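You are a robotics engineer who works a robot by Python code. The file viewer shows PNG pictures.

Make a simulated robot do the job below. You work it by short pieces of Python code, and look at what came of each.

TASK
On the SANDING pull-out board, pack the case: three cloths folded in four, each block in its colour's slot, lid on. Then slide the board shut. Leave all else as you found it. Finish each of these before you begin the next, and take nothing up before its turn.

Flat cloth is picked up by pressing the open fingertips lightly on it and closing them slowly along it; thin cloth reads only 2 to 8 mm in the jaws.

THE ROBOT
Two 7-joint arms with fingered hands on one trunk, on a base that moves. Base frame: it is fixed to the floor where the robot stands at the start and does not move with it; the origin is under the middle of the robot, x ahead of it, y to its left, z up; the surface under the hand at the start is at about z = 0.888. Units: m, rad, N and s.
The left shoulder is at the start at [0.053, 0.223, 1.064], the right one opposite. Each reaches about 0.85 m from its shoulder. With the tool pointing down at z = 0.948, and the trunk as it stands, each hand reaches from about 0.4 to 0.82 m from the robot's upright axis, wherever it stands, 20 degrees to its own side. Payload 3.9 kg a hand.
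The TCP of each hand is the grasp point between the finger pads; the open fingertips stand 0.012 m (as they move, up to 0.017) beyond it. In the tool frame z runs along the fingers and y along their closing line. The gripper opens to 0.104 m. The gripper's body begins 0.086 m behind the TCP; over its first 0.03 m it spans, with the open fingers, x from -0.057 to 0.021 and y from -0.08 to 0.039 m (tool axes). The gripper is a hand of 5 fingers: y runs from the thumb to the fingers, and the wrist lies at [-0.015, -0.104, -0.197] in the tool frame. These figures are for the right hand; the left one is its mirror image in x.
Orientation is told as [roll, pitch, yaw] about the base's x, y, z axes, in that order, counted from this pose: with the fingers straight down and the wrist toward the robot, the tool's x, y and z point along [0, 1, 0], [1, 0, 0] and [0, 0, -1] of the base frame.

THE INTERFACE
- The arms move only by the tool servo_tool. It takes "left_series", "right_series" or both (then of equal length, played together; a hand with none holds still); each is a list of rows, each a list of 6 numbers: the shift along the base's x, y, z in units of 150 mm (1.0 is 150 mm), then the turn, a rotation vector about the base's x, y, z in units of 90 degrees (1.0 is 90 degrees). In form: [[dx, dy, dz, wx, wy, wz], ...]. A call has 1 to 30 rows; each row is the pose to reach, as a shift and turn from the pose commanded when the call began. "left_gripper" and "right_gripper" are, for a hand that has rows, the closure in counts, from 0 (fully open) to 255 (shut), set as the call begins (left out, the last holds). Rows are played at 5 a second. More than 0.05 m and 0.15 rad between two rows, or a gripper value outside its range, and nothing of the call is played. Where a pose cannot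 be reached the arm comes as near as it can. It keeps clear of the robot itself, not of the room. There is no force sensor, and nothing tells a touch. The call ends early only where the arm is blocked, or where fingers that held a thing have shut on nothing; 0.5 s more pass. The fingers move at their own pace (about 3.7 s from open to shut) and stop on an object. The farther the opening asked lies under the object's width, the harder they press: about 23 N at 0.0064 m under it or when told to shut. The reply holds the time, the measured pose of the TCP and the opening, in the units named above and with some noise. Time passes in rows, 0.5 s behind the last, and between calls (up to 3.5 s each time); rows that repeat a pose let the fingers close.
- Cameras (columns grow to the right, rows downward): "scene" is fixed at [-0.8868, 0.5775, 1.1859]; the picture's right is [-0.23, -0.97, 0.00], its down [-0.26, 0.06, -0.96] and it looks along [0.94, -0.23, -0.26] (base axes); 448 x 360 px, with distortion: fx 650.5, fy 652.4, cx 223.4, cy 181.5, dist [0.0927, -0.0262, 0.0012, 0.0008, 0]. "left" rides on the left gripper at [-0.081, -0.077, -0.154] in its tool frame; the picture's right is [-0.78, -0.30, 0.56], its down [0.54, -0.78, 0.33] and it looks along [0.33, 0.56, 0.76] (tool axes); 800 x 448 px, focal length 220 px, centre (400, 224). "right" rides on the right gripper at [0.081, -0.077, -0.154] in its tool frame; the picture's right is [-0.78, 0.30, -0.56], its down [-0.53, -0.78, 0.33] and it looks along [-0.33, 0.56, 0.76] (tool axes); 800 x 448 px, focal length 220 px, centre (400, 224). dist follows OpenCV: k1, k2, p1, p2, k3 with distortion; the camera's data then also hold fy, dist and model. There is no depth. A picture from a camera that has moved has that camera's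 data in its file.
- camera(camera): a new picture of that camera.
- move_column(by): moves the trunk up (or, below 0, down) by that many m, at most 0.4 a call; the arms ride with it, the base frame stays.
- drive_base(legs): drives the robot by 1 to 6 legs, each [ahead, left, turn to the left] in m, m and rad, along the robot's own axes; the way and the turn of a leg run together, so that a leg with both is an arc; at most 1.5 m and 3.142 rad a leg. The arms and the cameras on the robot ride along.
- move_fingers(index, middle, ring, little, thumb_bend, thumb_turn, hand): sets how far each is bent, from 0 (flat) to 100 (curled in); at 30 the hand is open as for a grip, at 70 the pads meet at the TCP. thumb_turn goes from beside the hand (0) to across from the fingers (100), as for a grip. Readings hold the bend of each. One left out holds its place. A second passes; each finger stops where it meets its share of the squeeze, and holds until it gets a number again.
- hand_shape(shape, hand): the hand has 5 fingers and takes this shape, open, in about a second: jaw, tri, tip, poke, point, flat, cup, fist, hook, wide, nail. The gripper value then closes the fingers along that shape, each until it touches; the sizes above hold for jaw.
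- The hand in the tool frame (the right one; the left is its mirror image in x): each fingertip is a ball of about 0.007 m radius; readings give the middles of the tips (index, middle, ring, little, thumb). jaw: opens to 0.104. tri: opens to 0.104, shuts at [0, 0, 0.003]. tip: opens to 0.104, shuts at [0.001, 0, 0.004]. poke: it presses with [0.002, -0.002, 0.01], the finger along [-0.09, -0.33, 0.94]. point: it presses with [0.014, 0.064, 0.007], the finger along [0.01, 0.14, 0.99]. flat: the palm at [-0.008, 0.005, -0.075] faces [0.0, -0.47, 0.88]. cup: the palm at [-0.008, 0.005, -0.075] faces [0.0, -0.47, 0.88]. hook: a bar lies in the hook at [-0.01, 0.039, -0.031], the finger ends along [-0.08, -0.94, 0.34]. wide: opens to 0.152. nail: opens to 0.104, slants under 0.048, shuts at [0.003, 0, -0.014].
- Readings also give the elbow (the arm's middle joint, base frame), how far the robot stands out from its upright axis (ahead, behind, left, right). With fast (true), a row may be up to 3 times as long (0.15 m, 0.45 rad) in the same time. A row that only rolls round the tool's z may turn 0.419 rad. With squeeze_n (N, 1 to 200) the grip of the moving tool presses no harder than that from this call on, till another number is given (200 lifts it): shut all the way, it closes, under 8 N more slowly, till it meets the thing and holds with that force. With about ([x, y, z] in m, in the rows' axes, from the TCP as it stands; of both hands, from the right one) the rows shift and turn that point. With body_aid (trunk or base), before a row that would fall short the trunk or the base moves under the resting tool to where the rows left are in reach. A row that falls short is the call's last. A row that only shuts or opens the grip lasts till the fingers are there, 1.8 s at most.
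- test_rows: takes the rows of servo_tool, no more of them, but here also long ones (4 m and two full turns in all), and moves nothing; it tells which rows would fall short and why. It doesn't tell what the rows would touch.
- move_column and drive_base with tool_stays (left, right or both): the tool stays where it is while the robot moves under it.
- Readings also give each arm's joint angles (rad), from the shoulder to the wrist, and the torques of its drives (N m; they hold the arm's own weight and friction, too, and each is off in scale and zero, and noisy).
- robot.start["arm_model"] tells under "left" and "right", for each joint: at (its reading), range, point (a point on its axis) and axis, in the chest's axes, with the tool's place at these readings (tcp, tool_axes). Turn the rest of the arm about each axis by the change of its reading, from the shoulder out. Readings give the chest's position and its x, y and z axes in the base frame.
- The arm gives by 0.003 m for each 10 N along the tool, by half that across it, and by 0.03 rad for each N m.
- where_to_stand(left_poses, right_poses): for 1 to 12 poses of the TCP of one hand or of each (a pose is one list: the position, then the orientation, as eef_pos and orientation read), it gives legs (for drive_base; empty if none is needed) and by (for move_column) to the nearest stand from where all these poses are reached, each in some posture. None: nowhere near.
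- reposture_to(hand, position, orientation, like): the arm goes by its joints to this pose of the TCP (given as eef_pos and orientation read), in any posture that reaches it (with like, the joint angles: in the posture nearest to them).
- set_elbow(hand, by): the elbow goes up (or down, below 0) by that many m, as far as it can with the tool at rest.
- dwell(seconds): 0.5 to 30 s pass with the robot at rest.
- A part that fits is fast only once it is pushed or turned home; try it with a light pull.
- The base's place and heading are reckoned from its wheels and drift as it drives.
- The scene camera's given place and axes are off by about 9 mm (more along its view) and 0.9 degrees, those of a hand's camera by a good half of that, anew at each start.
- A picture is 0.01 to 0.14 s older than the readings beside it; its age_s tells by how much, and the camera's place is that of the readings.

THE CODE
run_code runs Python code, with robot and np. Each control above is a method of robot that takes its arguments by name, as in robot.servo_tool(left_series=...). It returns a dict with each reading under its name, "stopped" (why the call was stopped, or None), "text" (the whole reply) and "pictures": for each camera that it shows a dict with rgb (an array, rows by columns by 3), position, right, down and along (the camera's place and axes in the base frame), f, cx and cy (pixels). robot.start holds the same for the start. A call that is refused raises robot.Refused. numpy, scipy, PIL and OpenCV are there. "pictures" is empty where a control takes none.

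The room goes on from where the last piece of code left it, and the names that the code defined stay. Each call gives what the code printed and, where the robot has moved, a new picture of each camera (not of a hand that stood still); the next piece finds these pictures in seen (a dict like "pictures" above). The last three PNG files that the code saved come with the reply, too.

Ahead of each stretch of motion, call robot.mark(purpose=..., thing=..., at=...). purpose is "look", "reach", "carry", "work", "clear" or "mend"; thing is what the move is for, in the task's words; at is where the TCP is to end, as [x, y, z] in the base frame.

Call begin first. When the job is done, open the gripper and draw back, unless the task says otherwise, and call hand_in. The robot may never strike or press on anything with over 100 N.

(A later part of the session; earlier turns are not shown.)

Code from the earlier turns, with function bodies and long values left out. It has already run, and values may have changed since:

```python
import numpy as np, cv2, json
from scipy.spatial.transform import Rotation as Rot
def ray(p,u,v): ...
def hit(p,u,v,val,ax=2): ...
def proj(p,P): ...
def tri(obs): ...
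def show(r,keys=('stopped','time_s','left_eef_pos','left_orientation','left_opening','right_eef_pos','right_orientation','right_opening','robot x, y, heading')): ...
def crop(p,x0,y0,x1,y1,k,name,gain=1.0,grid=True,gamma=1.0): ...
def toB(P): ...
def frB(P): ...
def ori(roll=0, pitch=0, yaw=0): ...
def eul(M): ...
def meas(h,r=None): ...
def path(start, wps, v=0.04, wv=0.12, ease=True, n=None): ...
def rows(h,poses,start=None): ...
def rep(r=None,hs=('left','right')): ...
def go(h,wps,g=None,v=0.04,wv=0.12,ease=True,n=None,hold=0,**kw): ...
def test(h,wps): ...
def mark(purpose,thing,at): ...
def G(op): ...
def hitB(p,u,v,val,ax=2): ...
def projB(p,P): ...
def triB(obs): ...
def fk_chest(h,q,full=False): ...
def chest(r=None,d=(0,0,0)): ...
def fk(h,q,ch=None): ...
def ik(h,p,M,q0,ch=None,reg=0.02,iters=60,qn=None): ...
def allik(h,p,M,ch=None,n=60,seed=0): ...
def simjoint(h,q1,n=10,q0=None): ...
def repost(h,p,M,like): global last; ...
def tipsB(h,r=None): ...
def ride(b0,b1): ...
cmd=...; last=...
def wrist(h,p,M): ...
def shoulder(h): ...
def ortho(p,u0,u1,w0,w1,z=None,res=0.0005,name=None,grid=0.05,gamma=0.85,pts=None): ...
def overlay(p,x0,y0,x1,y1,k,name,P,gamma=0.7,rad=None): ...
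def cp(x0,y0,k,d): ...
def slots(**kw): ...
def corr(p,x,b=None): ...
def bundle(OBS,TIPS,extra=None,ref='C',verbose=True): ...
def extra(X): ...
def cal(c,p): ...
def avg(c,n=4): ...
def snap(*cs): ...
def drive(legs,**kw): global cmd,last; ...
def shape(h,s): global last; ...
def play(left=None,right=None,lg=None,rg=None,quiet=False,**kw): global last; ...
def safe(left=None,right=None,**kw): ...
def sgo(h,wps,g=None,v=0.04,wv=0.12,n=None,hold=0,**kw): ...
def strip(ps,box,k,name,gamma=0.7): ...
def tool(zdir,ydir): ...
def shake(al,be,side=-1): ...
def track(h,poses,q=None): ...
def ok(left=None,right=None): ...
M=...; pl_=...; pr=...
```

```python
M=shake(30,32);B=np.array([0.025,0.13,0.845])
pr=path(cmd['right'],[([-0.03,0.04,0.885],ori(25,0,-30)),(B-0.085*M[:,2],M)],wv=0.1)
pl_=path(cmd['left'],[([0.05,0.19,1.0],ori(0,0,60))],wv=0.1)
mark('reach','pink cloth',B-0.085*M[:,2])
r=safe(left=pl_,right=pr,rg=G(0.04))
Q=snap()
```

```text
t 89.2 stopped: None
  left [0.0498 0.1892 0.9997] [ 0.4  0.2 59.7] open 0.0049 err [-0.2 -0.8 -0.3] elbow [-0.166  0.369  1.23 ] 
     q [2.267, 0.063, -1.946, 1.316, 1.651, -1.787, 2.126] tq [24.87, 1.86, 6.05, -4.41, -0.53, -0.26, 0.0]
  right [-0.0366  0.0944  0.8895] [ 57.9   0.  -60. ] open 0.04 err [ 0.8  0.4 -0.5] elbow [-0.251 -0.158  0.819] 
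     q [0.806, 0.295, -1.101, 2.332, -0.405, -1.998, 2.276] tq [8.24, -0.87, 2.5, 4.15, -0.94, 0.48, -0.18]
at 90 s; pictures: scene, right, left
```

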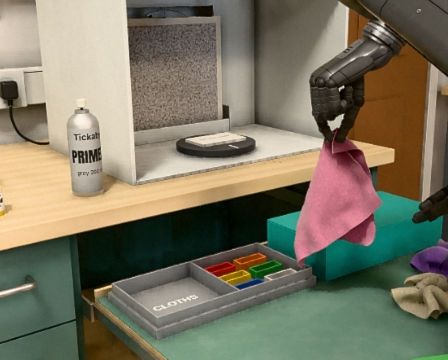

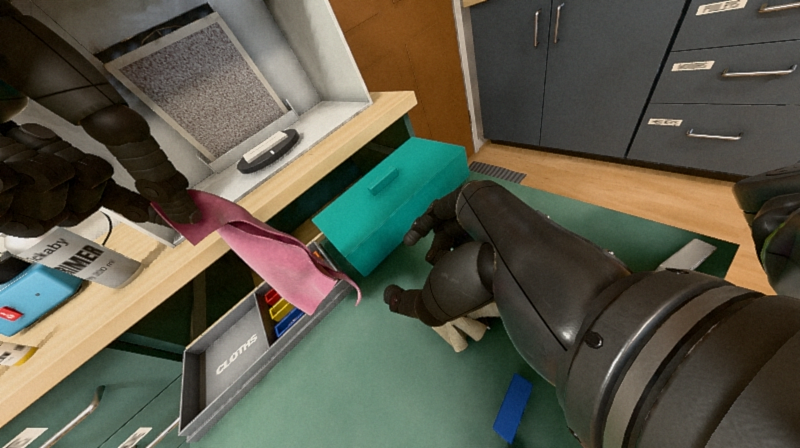

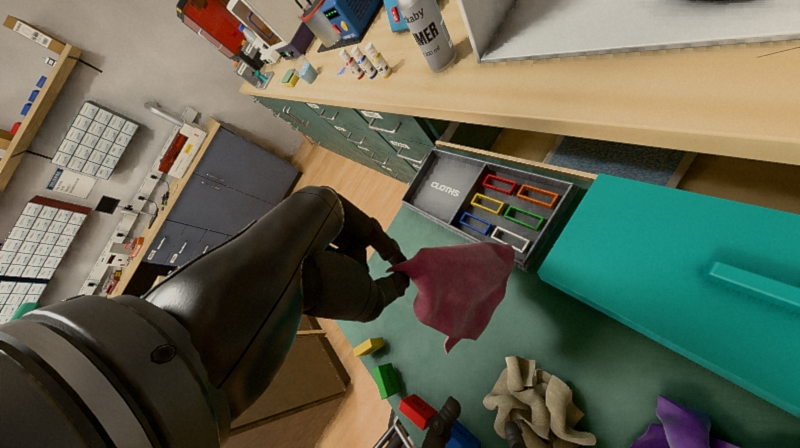

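```python
def one(*cs): return {c:cal(c,robot.camera(camera=c)['pictures'][c]) for c in cs or ('left','right','scene')}
Qs=[one() for i in range(3)]
Q=Qs[-1]
crop(Q['right'],190,180,430,340,5,'a.png')
strip([x['scene'] for x in Qs],(280,120,400,280),4,'b.png')
crop(Q['left'],380,230,530,370,6,'c.png',gamma=0.7)
```

```text
at 90 s; pictures: a.png, b.png, c.png
```

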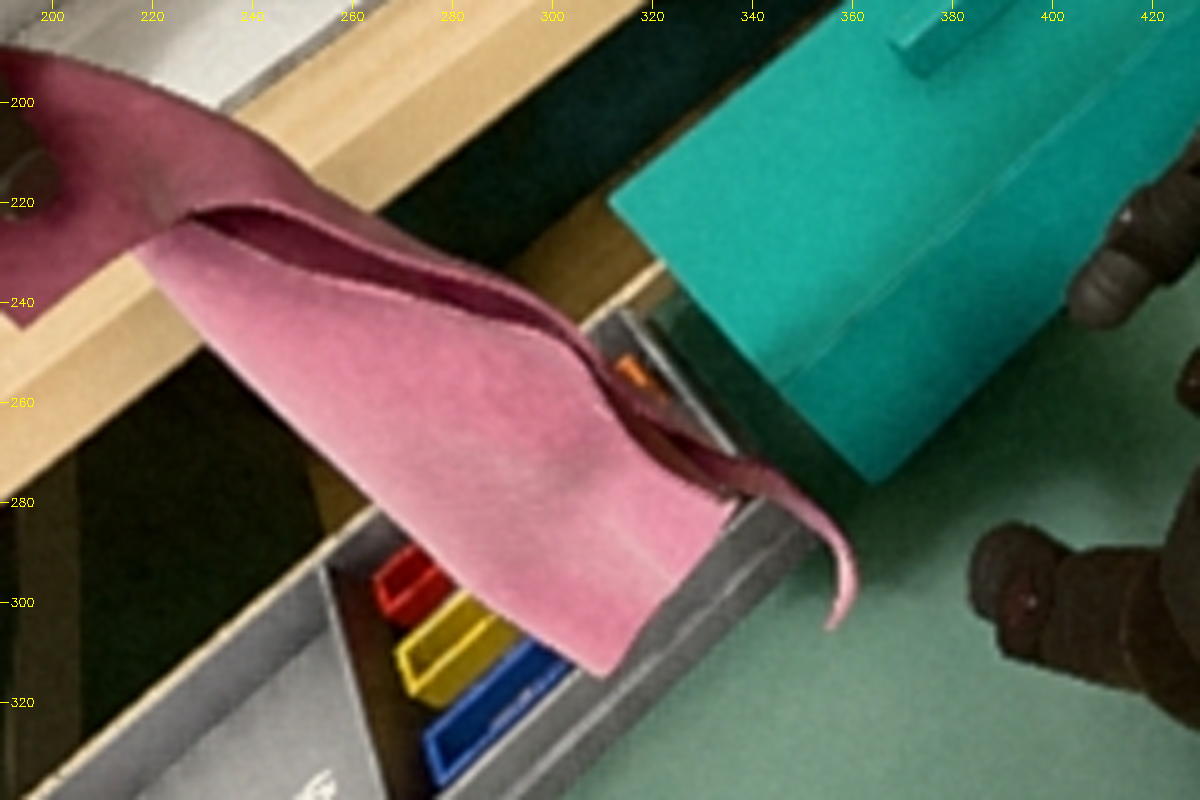

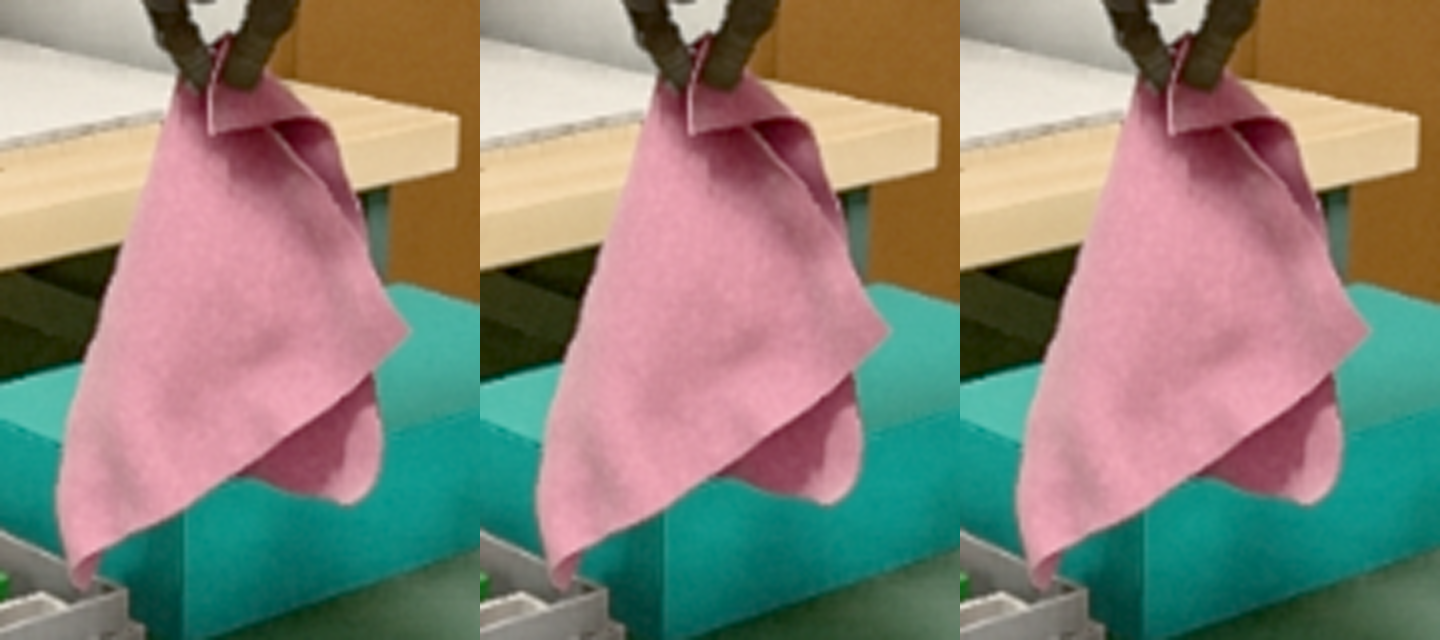

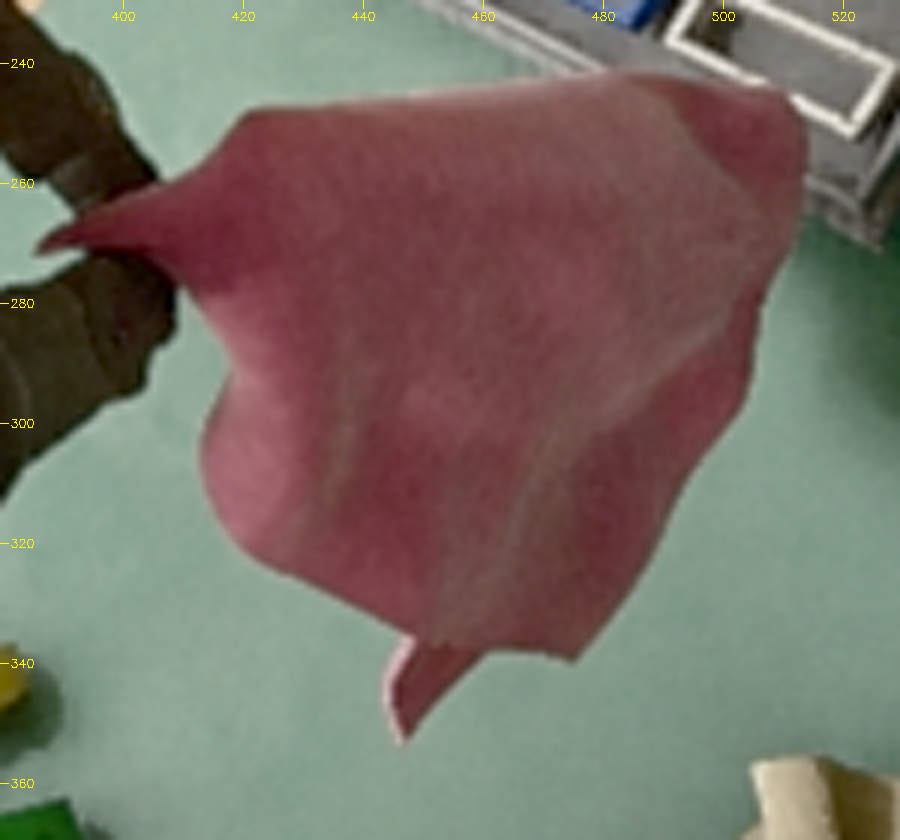

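```python
L=Q['left'];S=Q['scene'];R=Q['right']
for n,ob in {'B':[(L,475,339.5),(S,365.5,246),(R,356,305.5)],'D':[(L,446.5,353.5),(S,382.5,202),(R,336,280)],'C':[(S,301,267),(R,311,315)],'A':[(S,332.3,153),(R,194,245.5)]}.items():
    X,e=triB(ob);print(n,X,e)
# edge A-B: match points along it between the right and scene views
eS=np.array([(365.5,246),(371,244),(374.5,238),(375.3,230),(374.5,220),(373,212)])
for uv in [(359.5,299),(359,292),(354,283),(346,275.5),(338,271)]:
    best=min(((sum(triB([(R,*uv),(S,*(a+t*(b-a)))])[1]),triB([(R,*uv),(S,*(a+t*(b-a)))])[0]) for a,b in zip(eS,eS[1:]) for t in np.linspace(0,1,11)),key=lambda x:x[0]);print(uv,best,projB(L,best[1]))
eS=np.array([(382.5,202),(360,220),(341,237),(305,257)])
for uv in [(330,288),(324,297),(318,306)]:
    best=min(((sum(triB([(R,*uv),(S,*(a+t*(b-a)))])[1]),triB([(R,*uv),(S,*(a+t*(b-a)))])[0]) for a,b in zip(eS,eS[1:]) for t in np.linspace(0,1,31)),key=lambda x:x[0]);print('DC',uv,best)
print(tipsB('right')[[0,4]])
```

```text
B [0.0103 0.1541 0.8344] [5.9 3.5 1.9]
D [-0.0068  0.1479  0.9047] [3.1 0.9 3.8]
C [0.0882 0.2191 0.7918] [0.2 0.2]
A [0.0458 0.1981 0.9768] [0.  0.1]
(359.5, 299) (np.float64(0.0), array([0.011 , 0.1485, 0.8373])) [[476.1192 336.8757]]
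(359, 292) (np.float64(0.2), array([0.0102, 0.1431, 0.8475])) [[477.1628 341.3098]]
(354, 283) (np.float64(0.0), array([0.0129, 0.1398, 0.8607])) [[477.4803 342.2964]]
(346, 275.5) (np.float64(0.0), array([0.0155, 0.1398, 0.8747])) [[475.016  341.3645]]
(338, 271) (np.float64(1.7), array([0.0172, 0.1416, 0.8843])) [[471.7013 339.5109]]
DC (330, 288) (np.float64(0.4), array([0.0537, 0.1673, 0.8398]))
DC (324, 297) (np.float64(0.0), array([0.0432, 0.1767, 0.8461]))
DC (318, 306) (np.float64(0.0), array([0.0277, 0.1833, 0.8583]))
[[-0.0207  0.0725  0.8874]
 [-0.0479  0.1201  0.8882]]
at 90 s; pictures: none, as the robot has not moved
```

```python
print(triB([(L,475,339.5),(R,356,305.5)]),triB([(L,446.5,353.5),(R,336,280)]),hitB(L,503,297,0.83),hitB(L,490,320,0.835))
M=shake(22,30)
mark('reach','pink cloth',[0.024,0.144,0.848])
r=sgo('right',[([-0.018,0.128,0.863],shake(25,31)),([0.024,0.144,0.848],M)],v=0.018,hold=1)
Q=one()
overlay(Q['right'],300,200,460,340,7,'a.png',tipsB('right')[[0,4]],rad=0.007)
overlay(Q['scene'],320,170,420,280,8,'b.png',tipsB('right')[[0,4]],rad=0.007)
overlay(Q['left'],420,270,540,400,7,'c.png',tipsB('right')[[0,4]],rad=0.007)
```

```text
(array([0.0074, 0.1518, 0.8373]), array([3.4, 3.6])) (array([-0.0068,  0.1483,  0.9027]), array([3. , 3.4])) [0.0717 0.1478 0.83  ] [0.0385 0.1457 0.835 ]
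t 91.5 stopped: None
  right [0.0249 0.1445 0.8472] [ 59.8   0.1 -68.2] open 0.04 err [ 0.9  0.5 -0.8] elbow [-0.251 -0.09   0.806] 
     q [0.778, 0.087, -1.101, 1.925, -0.565, -1.861, 2.391] tq [8.65, -2.36, 2.43, 5.77, -1.09, 0.33, -0.21]
at 91 s; pictures: scene, right, a.png, b.png, c.png
```

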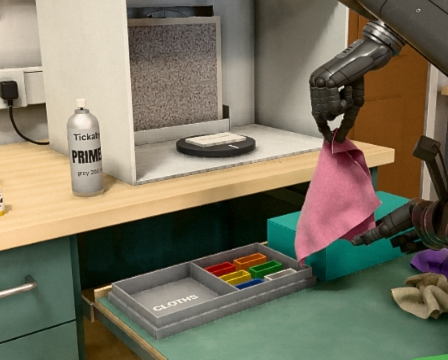

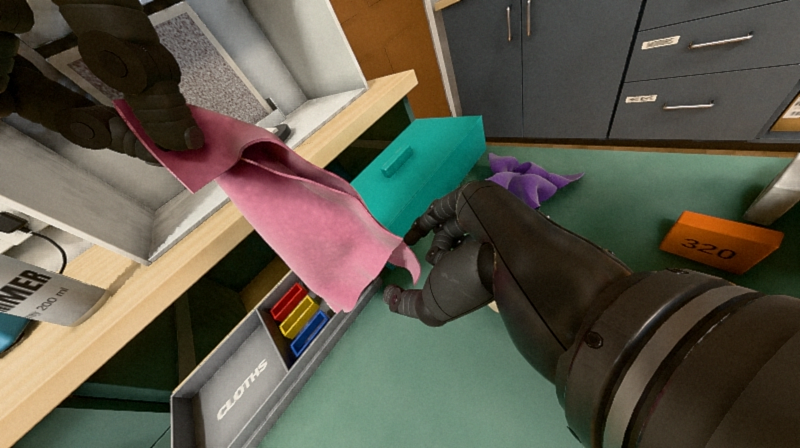

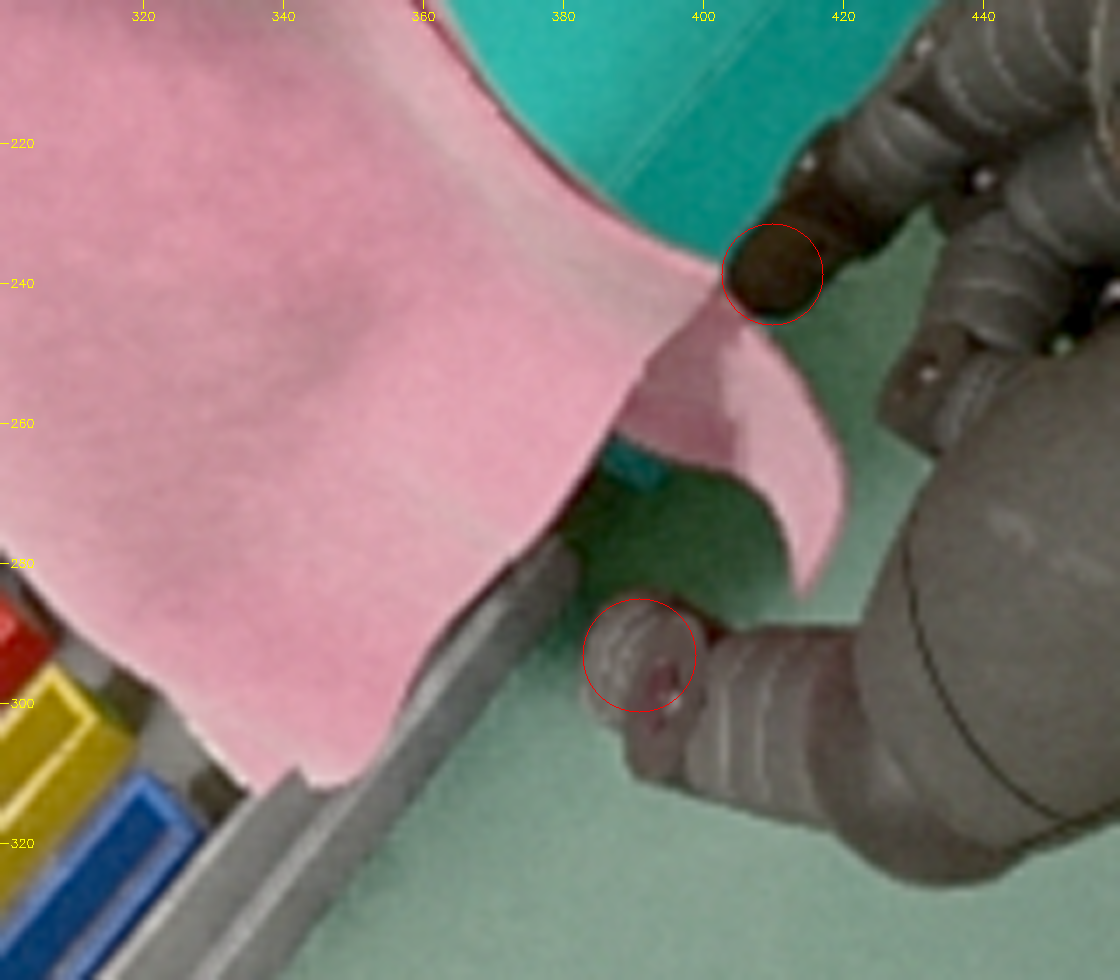

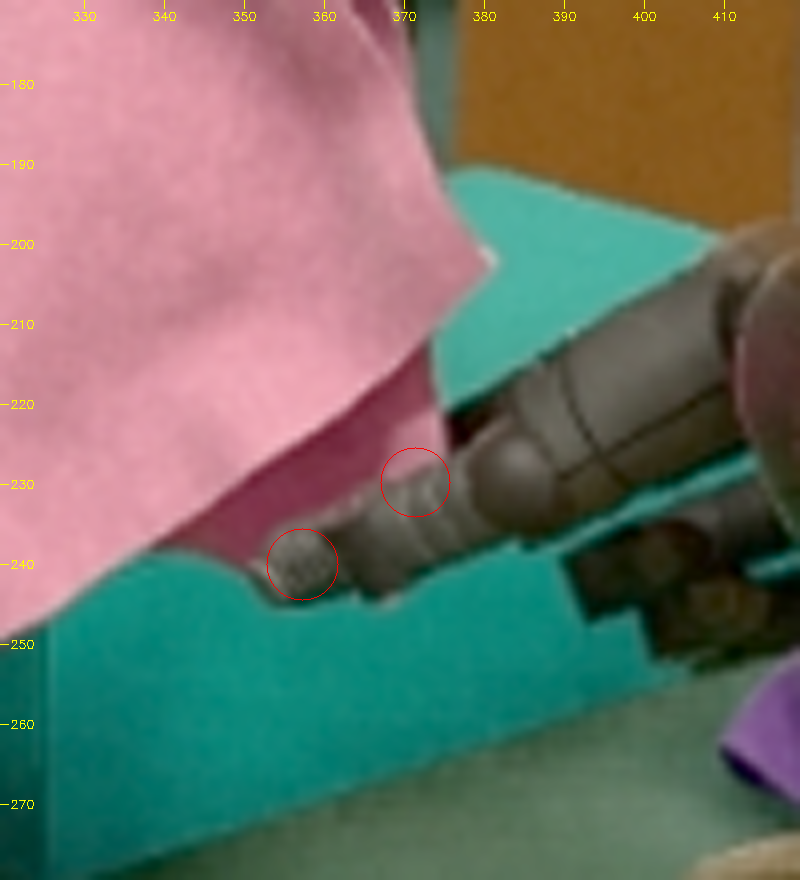

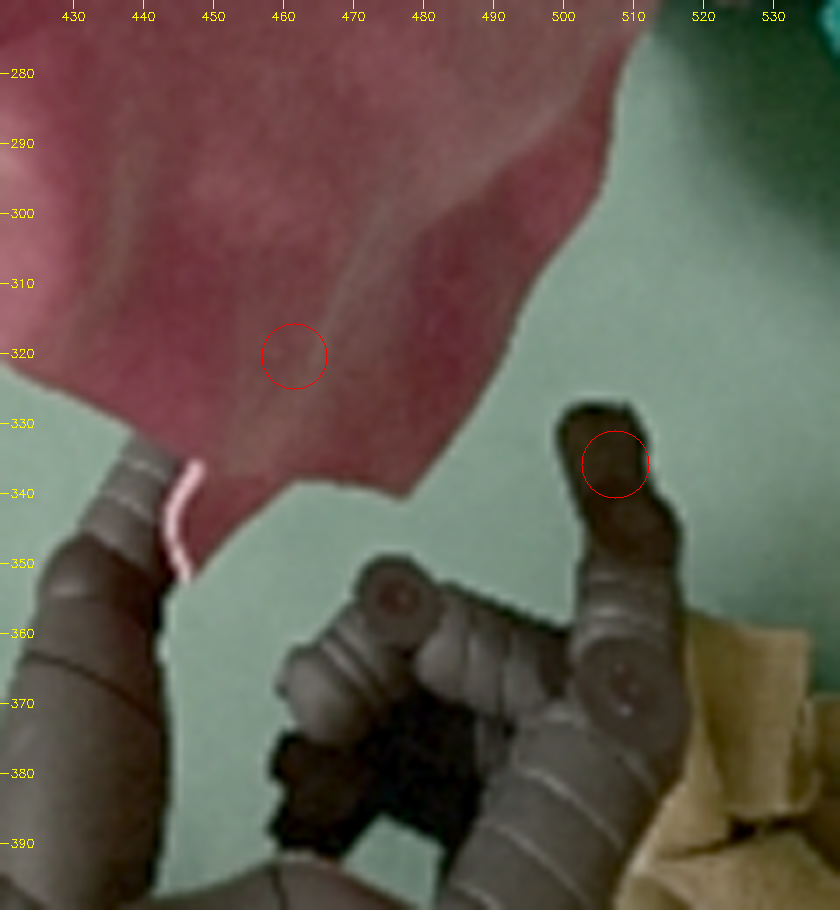

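```python
r=play(right=[cmd['right']]*2,rg=255,squeeze_n=12);print(r['right_fingertips'])
Q=one()
crop(Q['right'],300,200,460,340,7,'a.png')
crop(Q['left'],420,270,540,400,7,'c.png',gamma=0.7)
```

```text
t 93.8 stopped: None
  right [0.0248 0.1443 0.8471] [ 59.8   0.1 -68.1] open 0.0 err [ 0.8  0.3 -0.9] elbow [-0.252 -0.091  0.806] 
     q [0.778, 0.089, -1.101, 1.925, -0.565, -1.861, 2.391] tq [8.86, -2.52, 2.39, 5.54, -0.95, 0.36, -0.2]
[[0.002, 0.0043, 0.0038], [-0.0086, -0.0044, -0.0486], [-0.0249, -0.0072, -0.0572], [-0.0365, -0.0082, -0.0632], [-0.0002, -0.0075, 0.0047]]
at 94 s; pictures: scene, right, a.png, c.png
```

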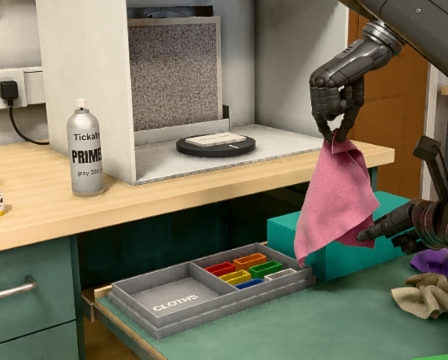

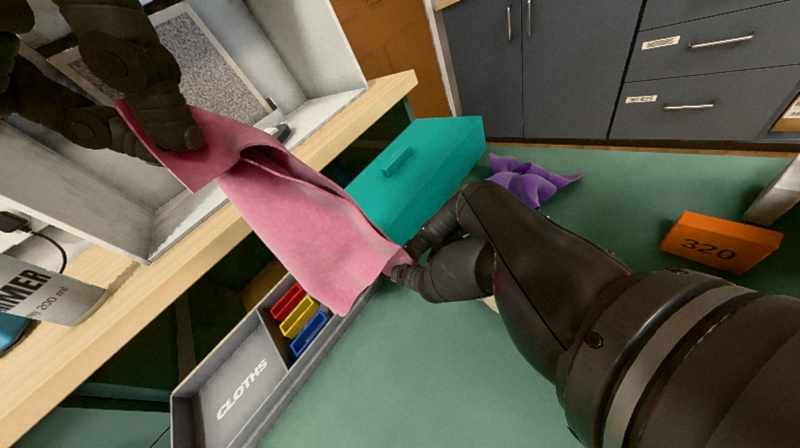

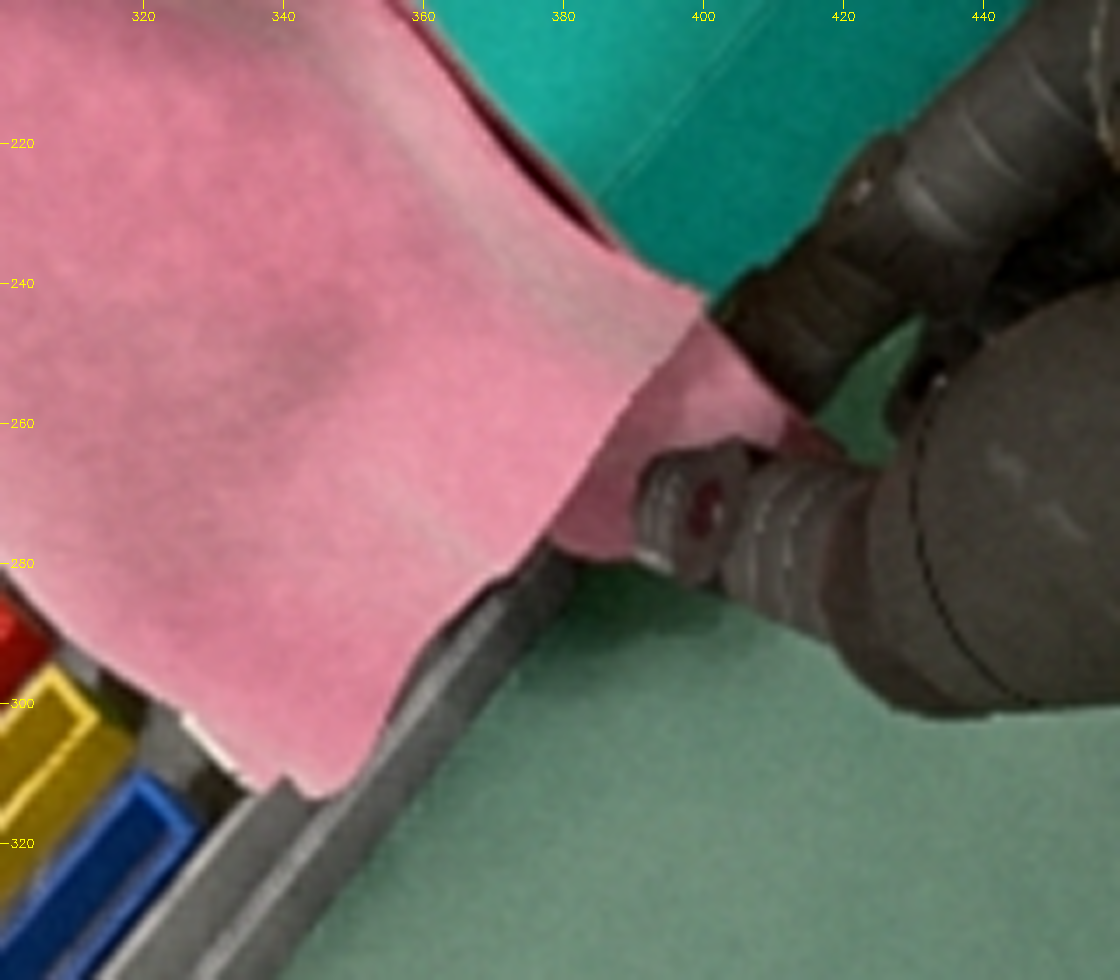

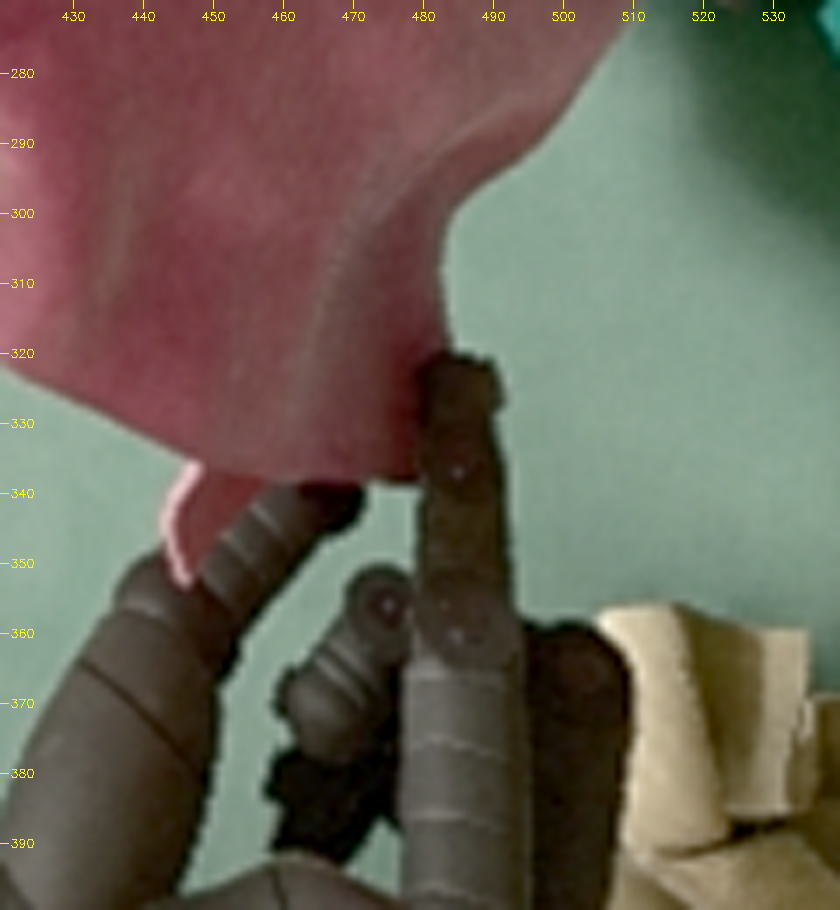

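```python
def spheres(h,p,M):
    s=1 if h=='right' else -1
    S_=[((0,0,-0.005),0.014),((0,0.02,-0.035),0.018),((0,-0.025,-0.035),0.016),((-0.015,0.02,-0.07),0.035),((0,-0.04,-0.075),0.022),((-0.018,-0.02,-0.10),0.04),((-0.016,-0.06,-0.145),0.042),((-0.015,-0.104,-0.197),0.055),((0.081,-0.077,-0.154),0.028),((0.045,-0.07,-0.15),0.012)]
    return np.array([p+M@(np.array(c)*[s,1,1]) for c,_ in S_]),np.array([r for _,r in S_])
def gap(a,b):
    A,ra=spheres('left',*a);B,rb=spheres('right',*b)
    return float((np.linalg.norm(A[:,None]-B[None],axis=2)-ra[:,None]-rb[None]).min())
def slerp(M0,M1,t): return Rot.from_rotvec(Rot.from_matrix(M1@M0.T).as_rotvec()*t).as_matrix()@M0
def sm(t): t=np.clip(t,0,1);return t*t*(3-2*t)*0.6+t*0.4
(pl0,Ml0),(pr0,Mr0)=cmd['left'],cmd['right']
pl1=np.array([-0.05,0.385,0.935]);rel1=np.array([0,-0.158,0.0]);Ml1=ori(0,0,-28);Mr1=ori(0,0,28)
n=24;PL=[];PR=[]
for i in range(1,n+1):
    t=i/n;a=sm(t);b=sm((t-0.1)/0.9)
    pl_=pl0+(pl1-pl0)*np.array([a,a,sm((t-0.35)/0.65)])
    rel=(pr0-pl0)*(1-b)+rel1*b;rel*=(0.161-0.003*b-0.008*np.sin(np.pi*t))/np.linalg.norm(rel)
    PL.append((pl_,slerp(Ml0,Ml1,sm(t/0.7))));PR.append((pl_+rel,slerp(Mr0,Mr1,sm(t))))
print([round(gap(a,b),3) for a,b in zip(PL,PR)],gap(cmd['left'],cmd['right']));print(ok(PL,PR))
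```

```text
[0.087, 0.086, 0.084, 0.082, 0.079, 0.074, 0.07, 0.067, 0.066, 0.067, 0.07, 0.058, 0.047, 0.041, 0.037, 0.036, 0.035, 0.032, 0.031, 0.03, 0.03, 0.03, 0.031, 0.031] 0.08789563552903223
OK
at 95 s; pictures: scene
```

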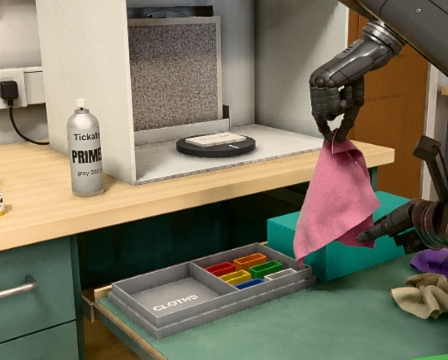

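```python
mark('work','pink cloth',pl1)
r=play(left=PL,right=PR)
print(r['left_fingertips'],r['right_fingertips'])
```

```text
t 101.2 stopped: None
  left [-0.0505  0.3853  0.9349] [  0.1   0.1 -28. ] open 0.0049 err [-0.5  0.3 -0.1] elbow [-0.338  0.672  1.119] 
     q [2.217, 1.246, -1.897, 2.175, 1.487, -1.026, 0.499] tq [14.95, -4.47, 8.47, -1.69, -0.22, 0.45, 0.0]
  right [-0.05    0.2273  0.9353] [ 0.1  0.  27.9] open 0.0 err [-0.   0.3  0.3] elbow [-0.13  -0.116  1.016] 
     q [1.541, 0.168, -1.171, 1.887, 0.916, -1.672, 1.028] tq [12.22, -0.19, 4.49, 1.1, -0.63, 0.28, -0.14]
[[-0.004, 0.0065, 0.0029], [0.0076, -0.0019, -0.0583], [0.0256, -0.005, -0.0664], [0.037, -0.0053, -0.0694], [0.0003, -0.0074, 0.0022]] [[0.0019, 0.0033, 0.0047], [-0.0097, -0.0029, -0.0589], [-0.0264, -0.0042, -0.0655], [-0.038, -0.0063, -0.0704], [-0.0029, -0.0068, 0.0029]]
at 101 s; pictures: scene, right, left
```

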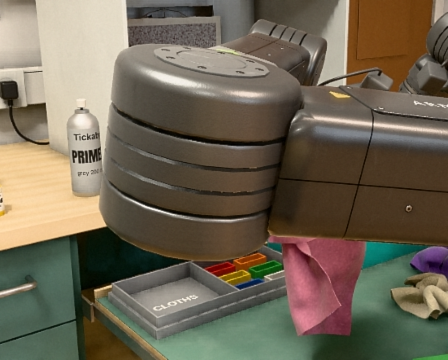

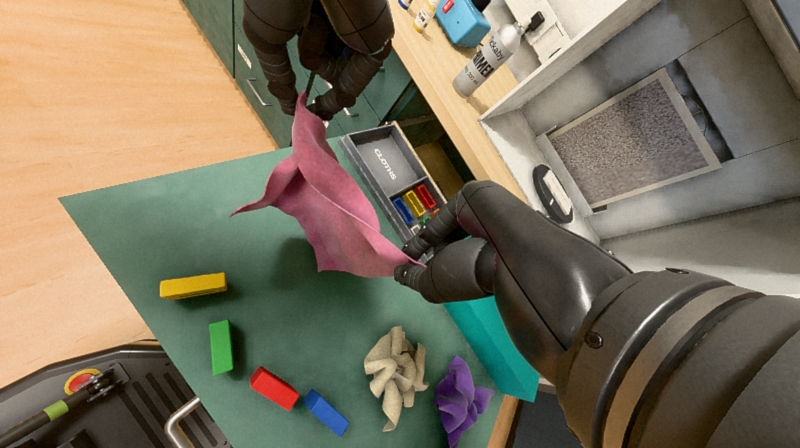

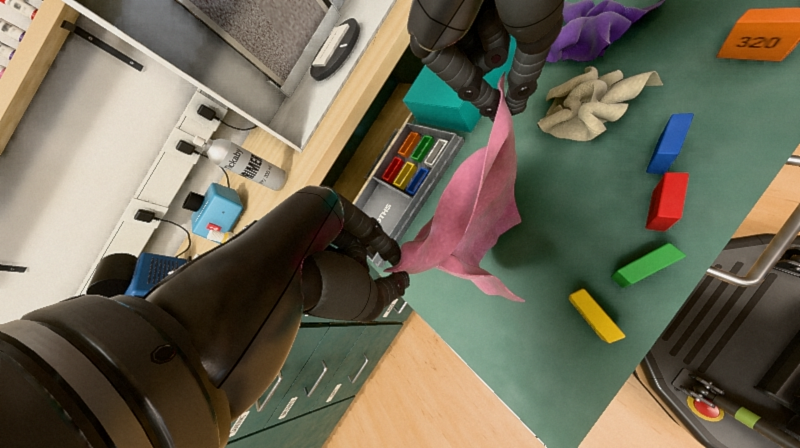

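```python
Q=one()
crop(Q['right'],215,75,445,295,5,'a.png')
crop(Q['left'],370,60,550,320,4,'b.png')
crop(Q['scene'],260,220,390,350,7,'c.png')
```

```text
at 102 s; pictures: a.png, b.png, c.png
```

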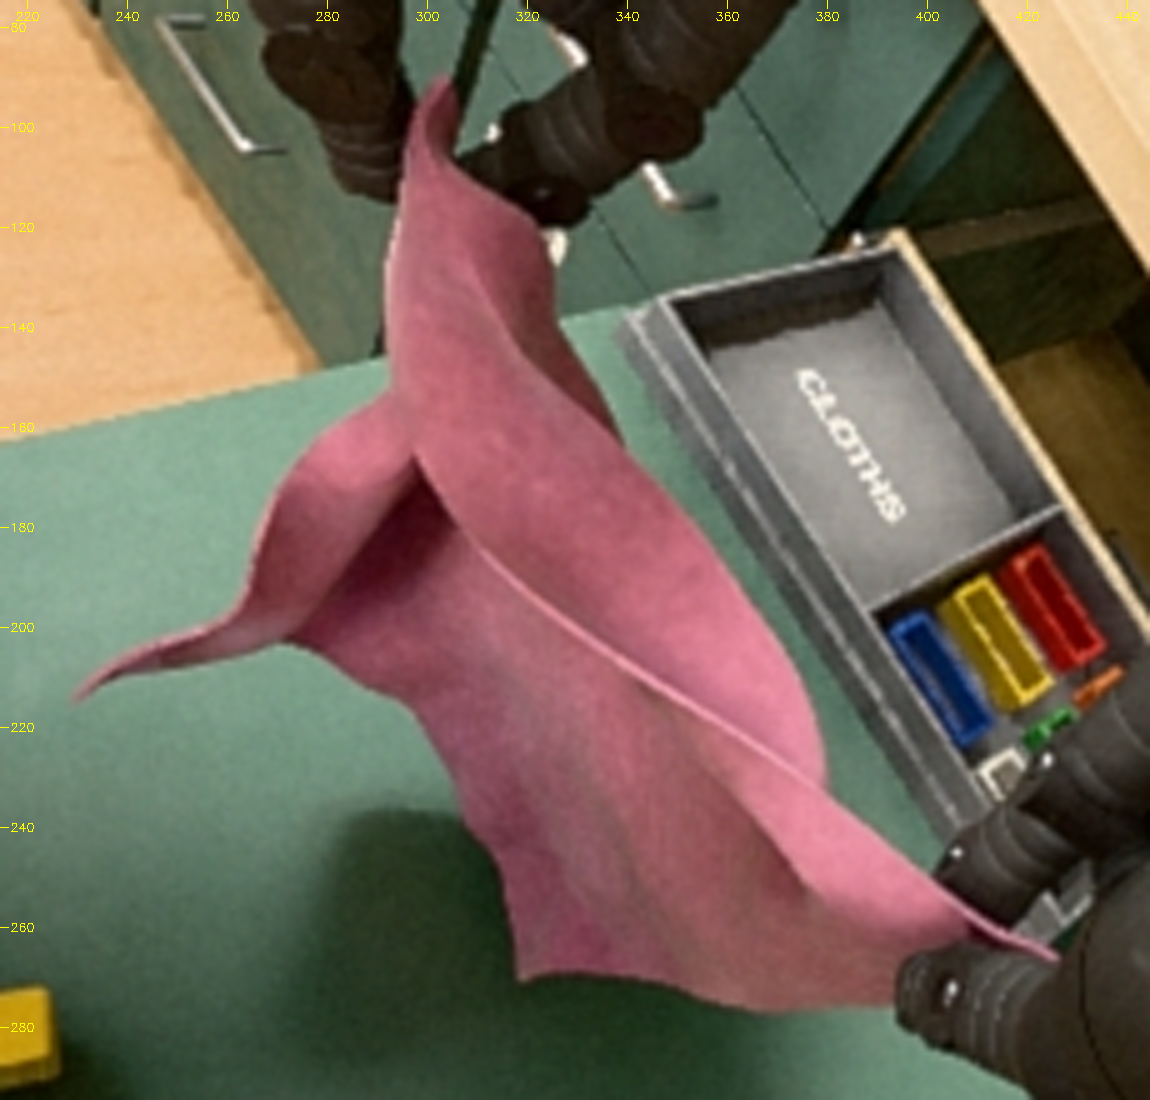

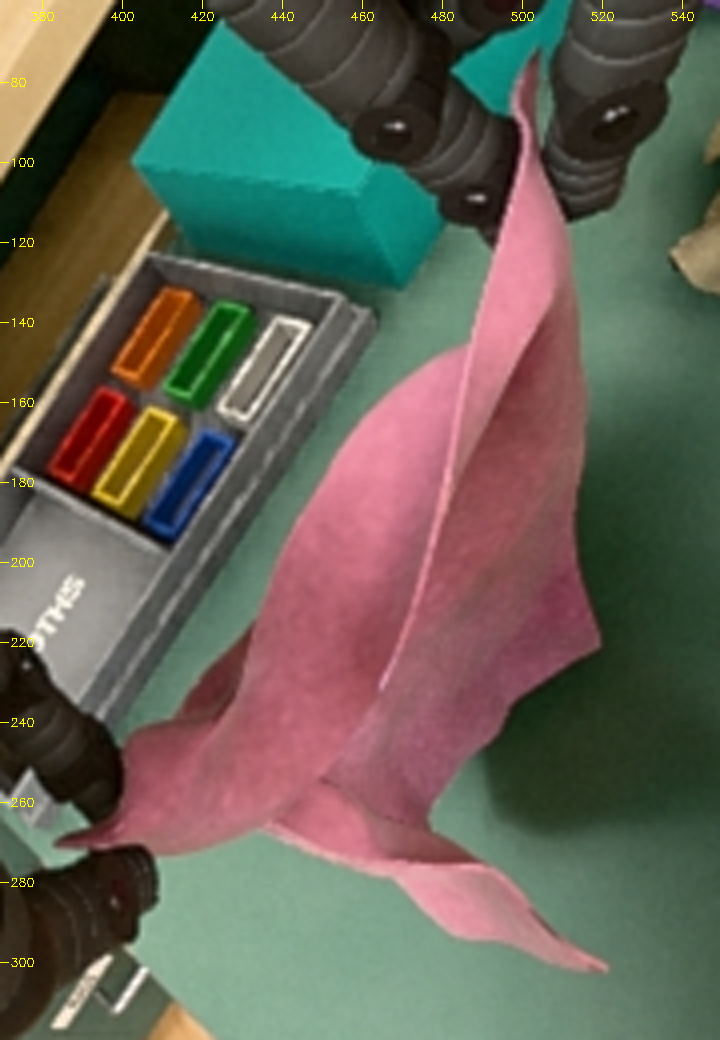

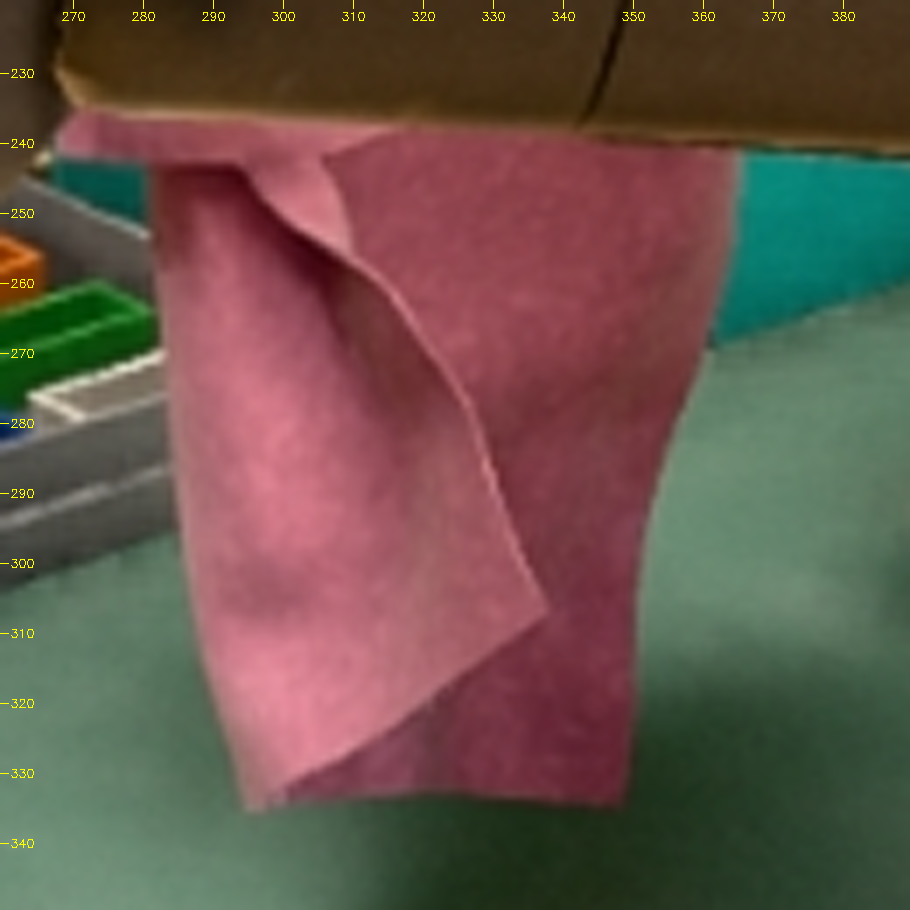

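```python
L=Q['left'];S=Q['scene'];R=Q['right']
def match(p1,uvs,p2,poly):
    poly=np.array(poly,float);out=[]
    for uv in uvs:
        c=[triB([(p1,*uv),(p2,*(a+t*(b-a)))]) for a,b in zip(poly,poly[1:]) for t in np.linspace(0,1,15)]
        out.append(min(c,key=lambda x:sum(x[1])))
    return out
for n,ob in {'C':[(R,319,271),(L,519.5,221),(S,349,334.5)],'D':[(R,229.5,214.5),(L,521.5,302),(S,338,306.5)],'B':[(R,426,266.5),(L,503.5,72)],'apex':[(R,304,90),(L,383.5,270)],'bot':[(R,271,203),(S,296,335)]}.items():
    X,e=triB(ob);print(n,X,e)
print(hitB(S,268,241,-0.055,0),hitB(S,290,243,-0.06,0))
m=match(R,[(400,249),(380,233),(355,217),(330,200),(311,184),(298,165)],L,[(503.5,72),(498,110),(488,140),(482,178),(474,208),(465,231),(451,253),(436,266)])
for x in m:print(x)
print(tipsB('left')[[0,4]],tipsB('right')[[0,4]])
```

```text
C [-0.0542  0.2591  0.7525] [0.6 0.4 0.9]
D [-0.1234  0.3503  0.8483] [1.8 1.  2. ]
B [-0.0497  0.2193  0.9609] [0.8 0.9]
apex [-0.0509  0.3863  0.954 ] [0.4 0.5]
bot [-0.0698  0.3662  0.7933] [0.9 1. ]
[-0.055   0.3958  0.9176] [-0.06    0.3662  0.9097]
(array([-0.0579,  0.2422,  0.955 ]), array([0., 0.]))
(array([-0.0612,  0.2611,  0.9493]), array([0.2, 0.2]))
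(array([-0.0668,  0.2825,  0.94  ]), array([0.3, 0.3]))
(array([-0.0728,  0.3048,  0.9331]), array([0.1, 0.2]))
(array([-0.0118,  0.3695,  0.8021]), array([0., 0.]))
(array([-0.0771,  0.3417,  0.9287]), array([0., 0.]))
[[-0.0466  0.3788  0.932 ]
 [-0.0569  0.3891  0.9327]] [[-0.048   0.2305  0.9306]
 [-0.0547  0.2215  0.9324]]
at 102 s; pictures: none, as the robot has not moved
```

```python
pl1=np.array([-0.05,0.393,0.937]);pr1=np.array([-0.05,0.222,0.937]);Ml1=ori(0,0,-20);Mr1=ori(0,0,28)
print(gap((pl1,Ml1),(pr1,Mr1)))
r=play(left=path(cmd['left'],[(pl1,Ml1)],n=4),right=path(cmd['right'],[(pr1,Mr1)],n=4))
```

```text
0.030057233111343697
t 103.7 stopped: None
  left [-0.0506  0.3933  0.9367] [  0.    0.1 -19.9] open 0.0049 err [-0.6  0.3 -0.3] elbow [-0.34   0.673  1.119] 
     q [2.225, 1.251, -1.892, 2.204, 1.403, -1.086, 0.677] tq [13.78, -5.01, 8.28, -1.49, -0.42, 0.42, 0.03]
  right [-0.0499  0.2222  0.9366] [ 0.1  0.  27.8] open 0.0 err [ 0.1  0.2 -0.4] elbow [-0.13  -0.121  1.016] 
     q [1.539, 0.182, -1.166, 1.899, 0.922, -1.674, 1.025] tq [11.91, -0.3, 4.24, 1.0, -0.65, 0.29, -0.17]
at 104 s; pictures: scene, right, left
```

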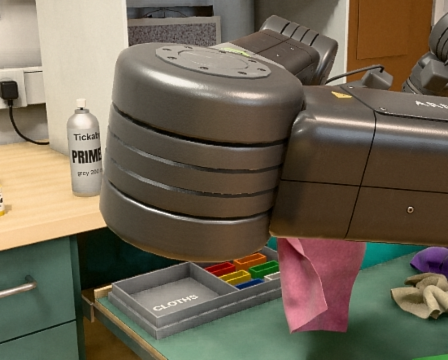

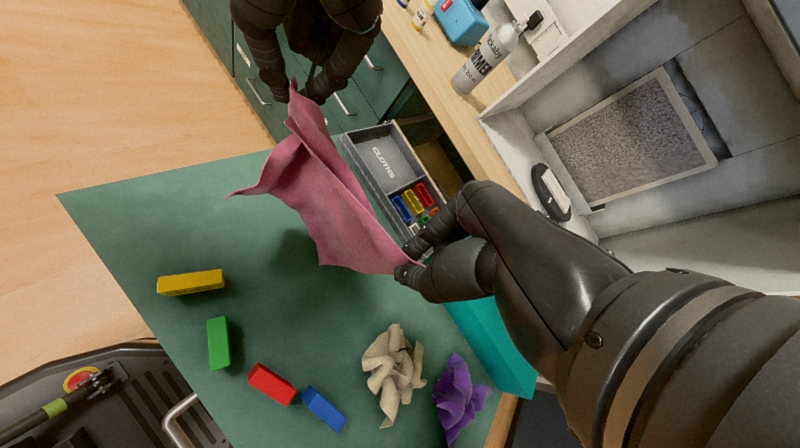

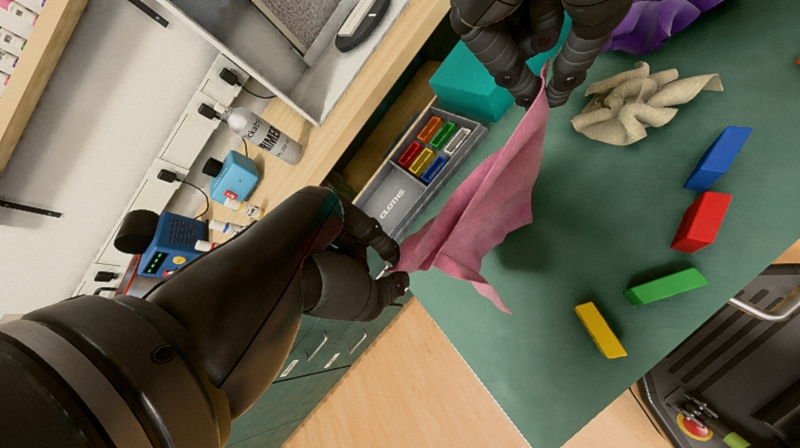

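```python
Q=one()
crop(Q['right'],210,65,440,290,5,'a.png')
crop(Q['left'],370,50,570,330,4,'b.png')
crop(Q['scene'],260,220,390,350,7,'c.png')
```

```text
at 104 s; pictures: a.png, b.png, c.png
```

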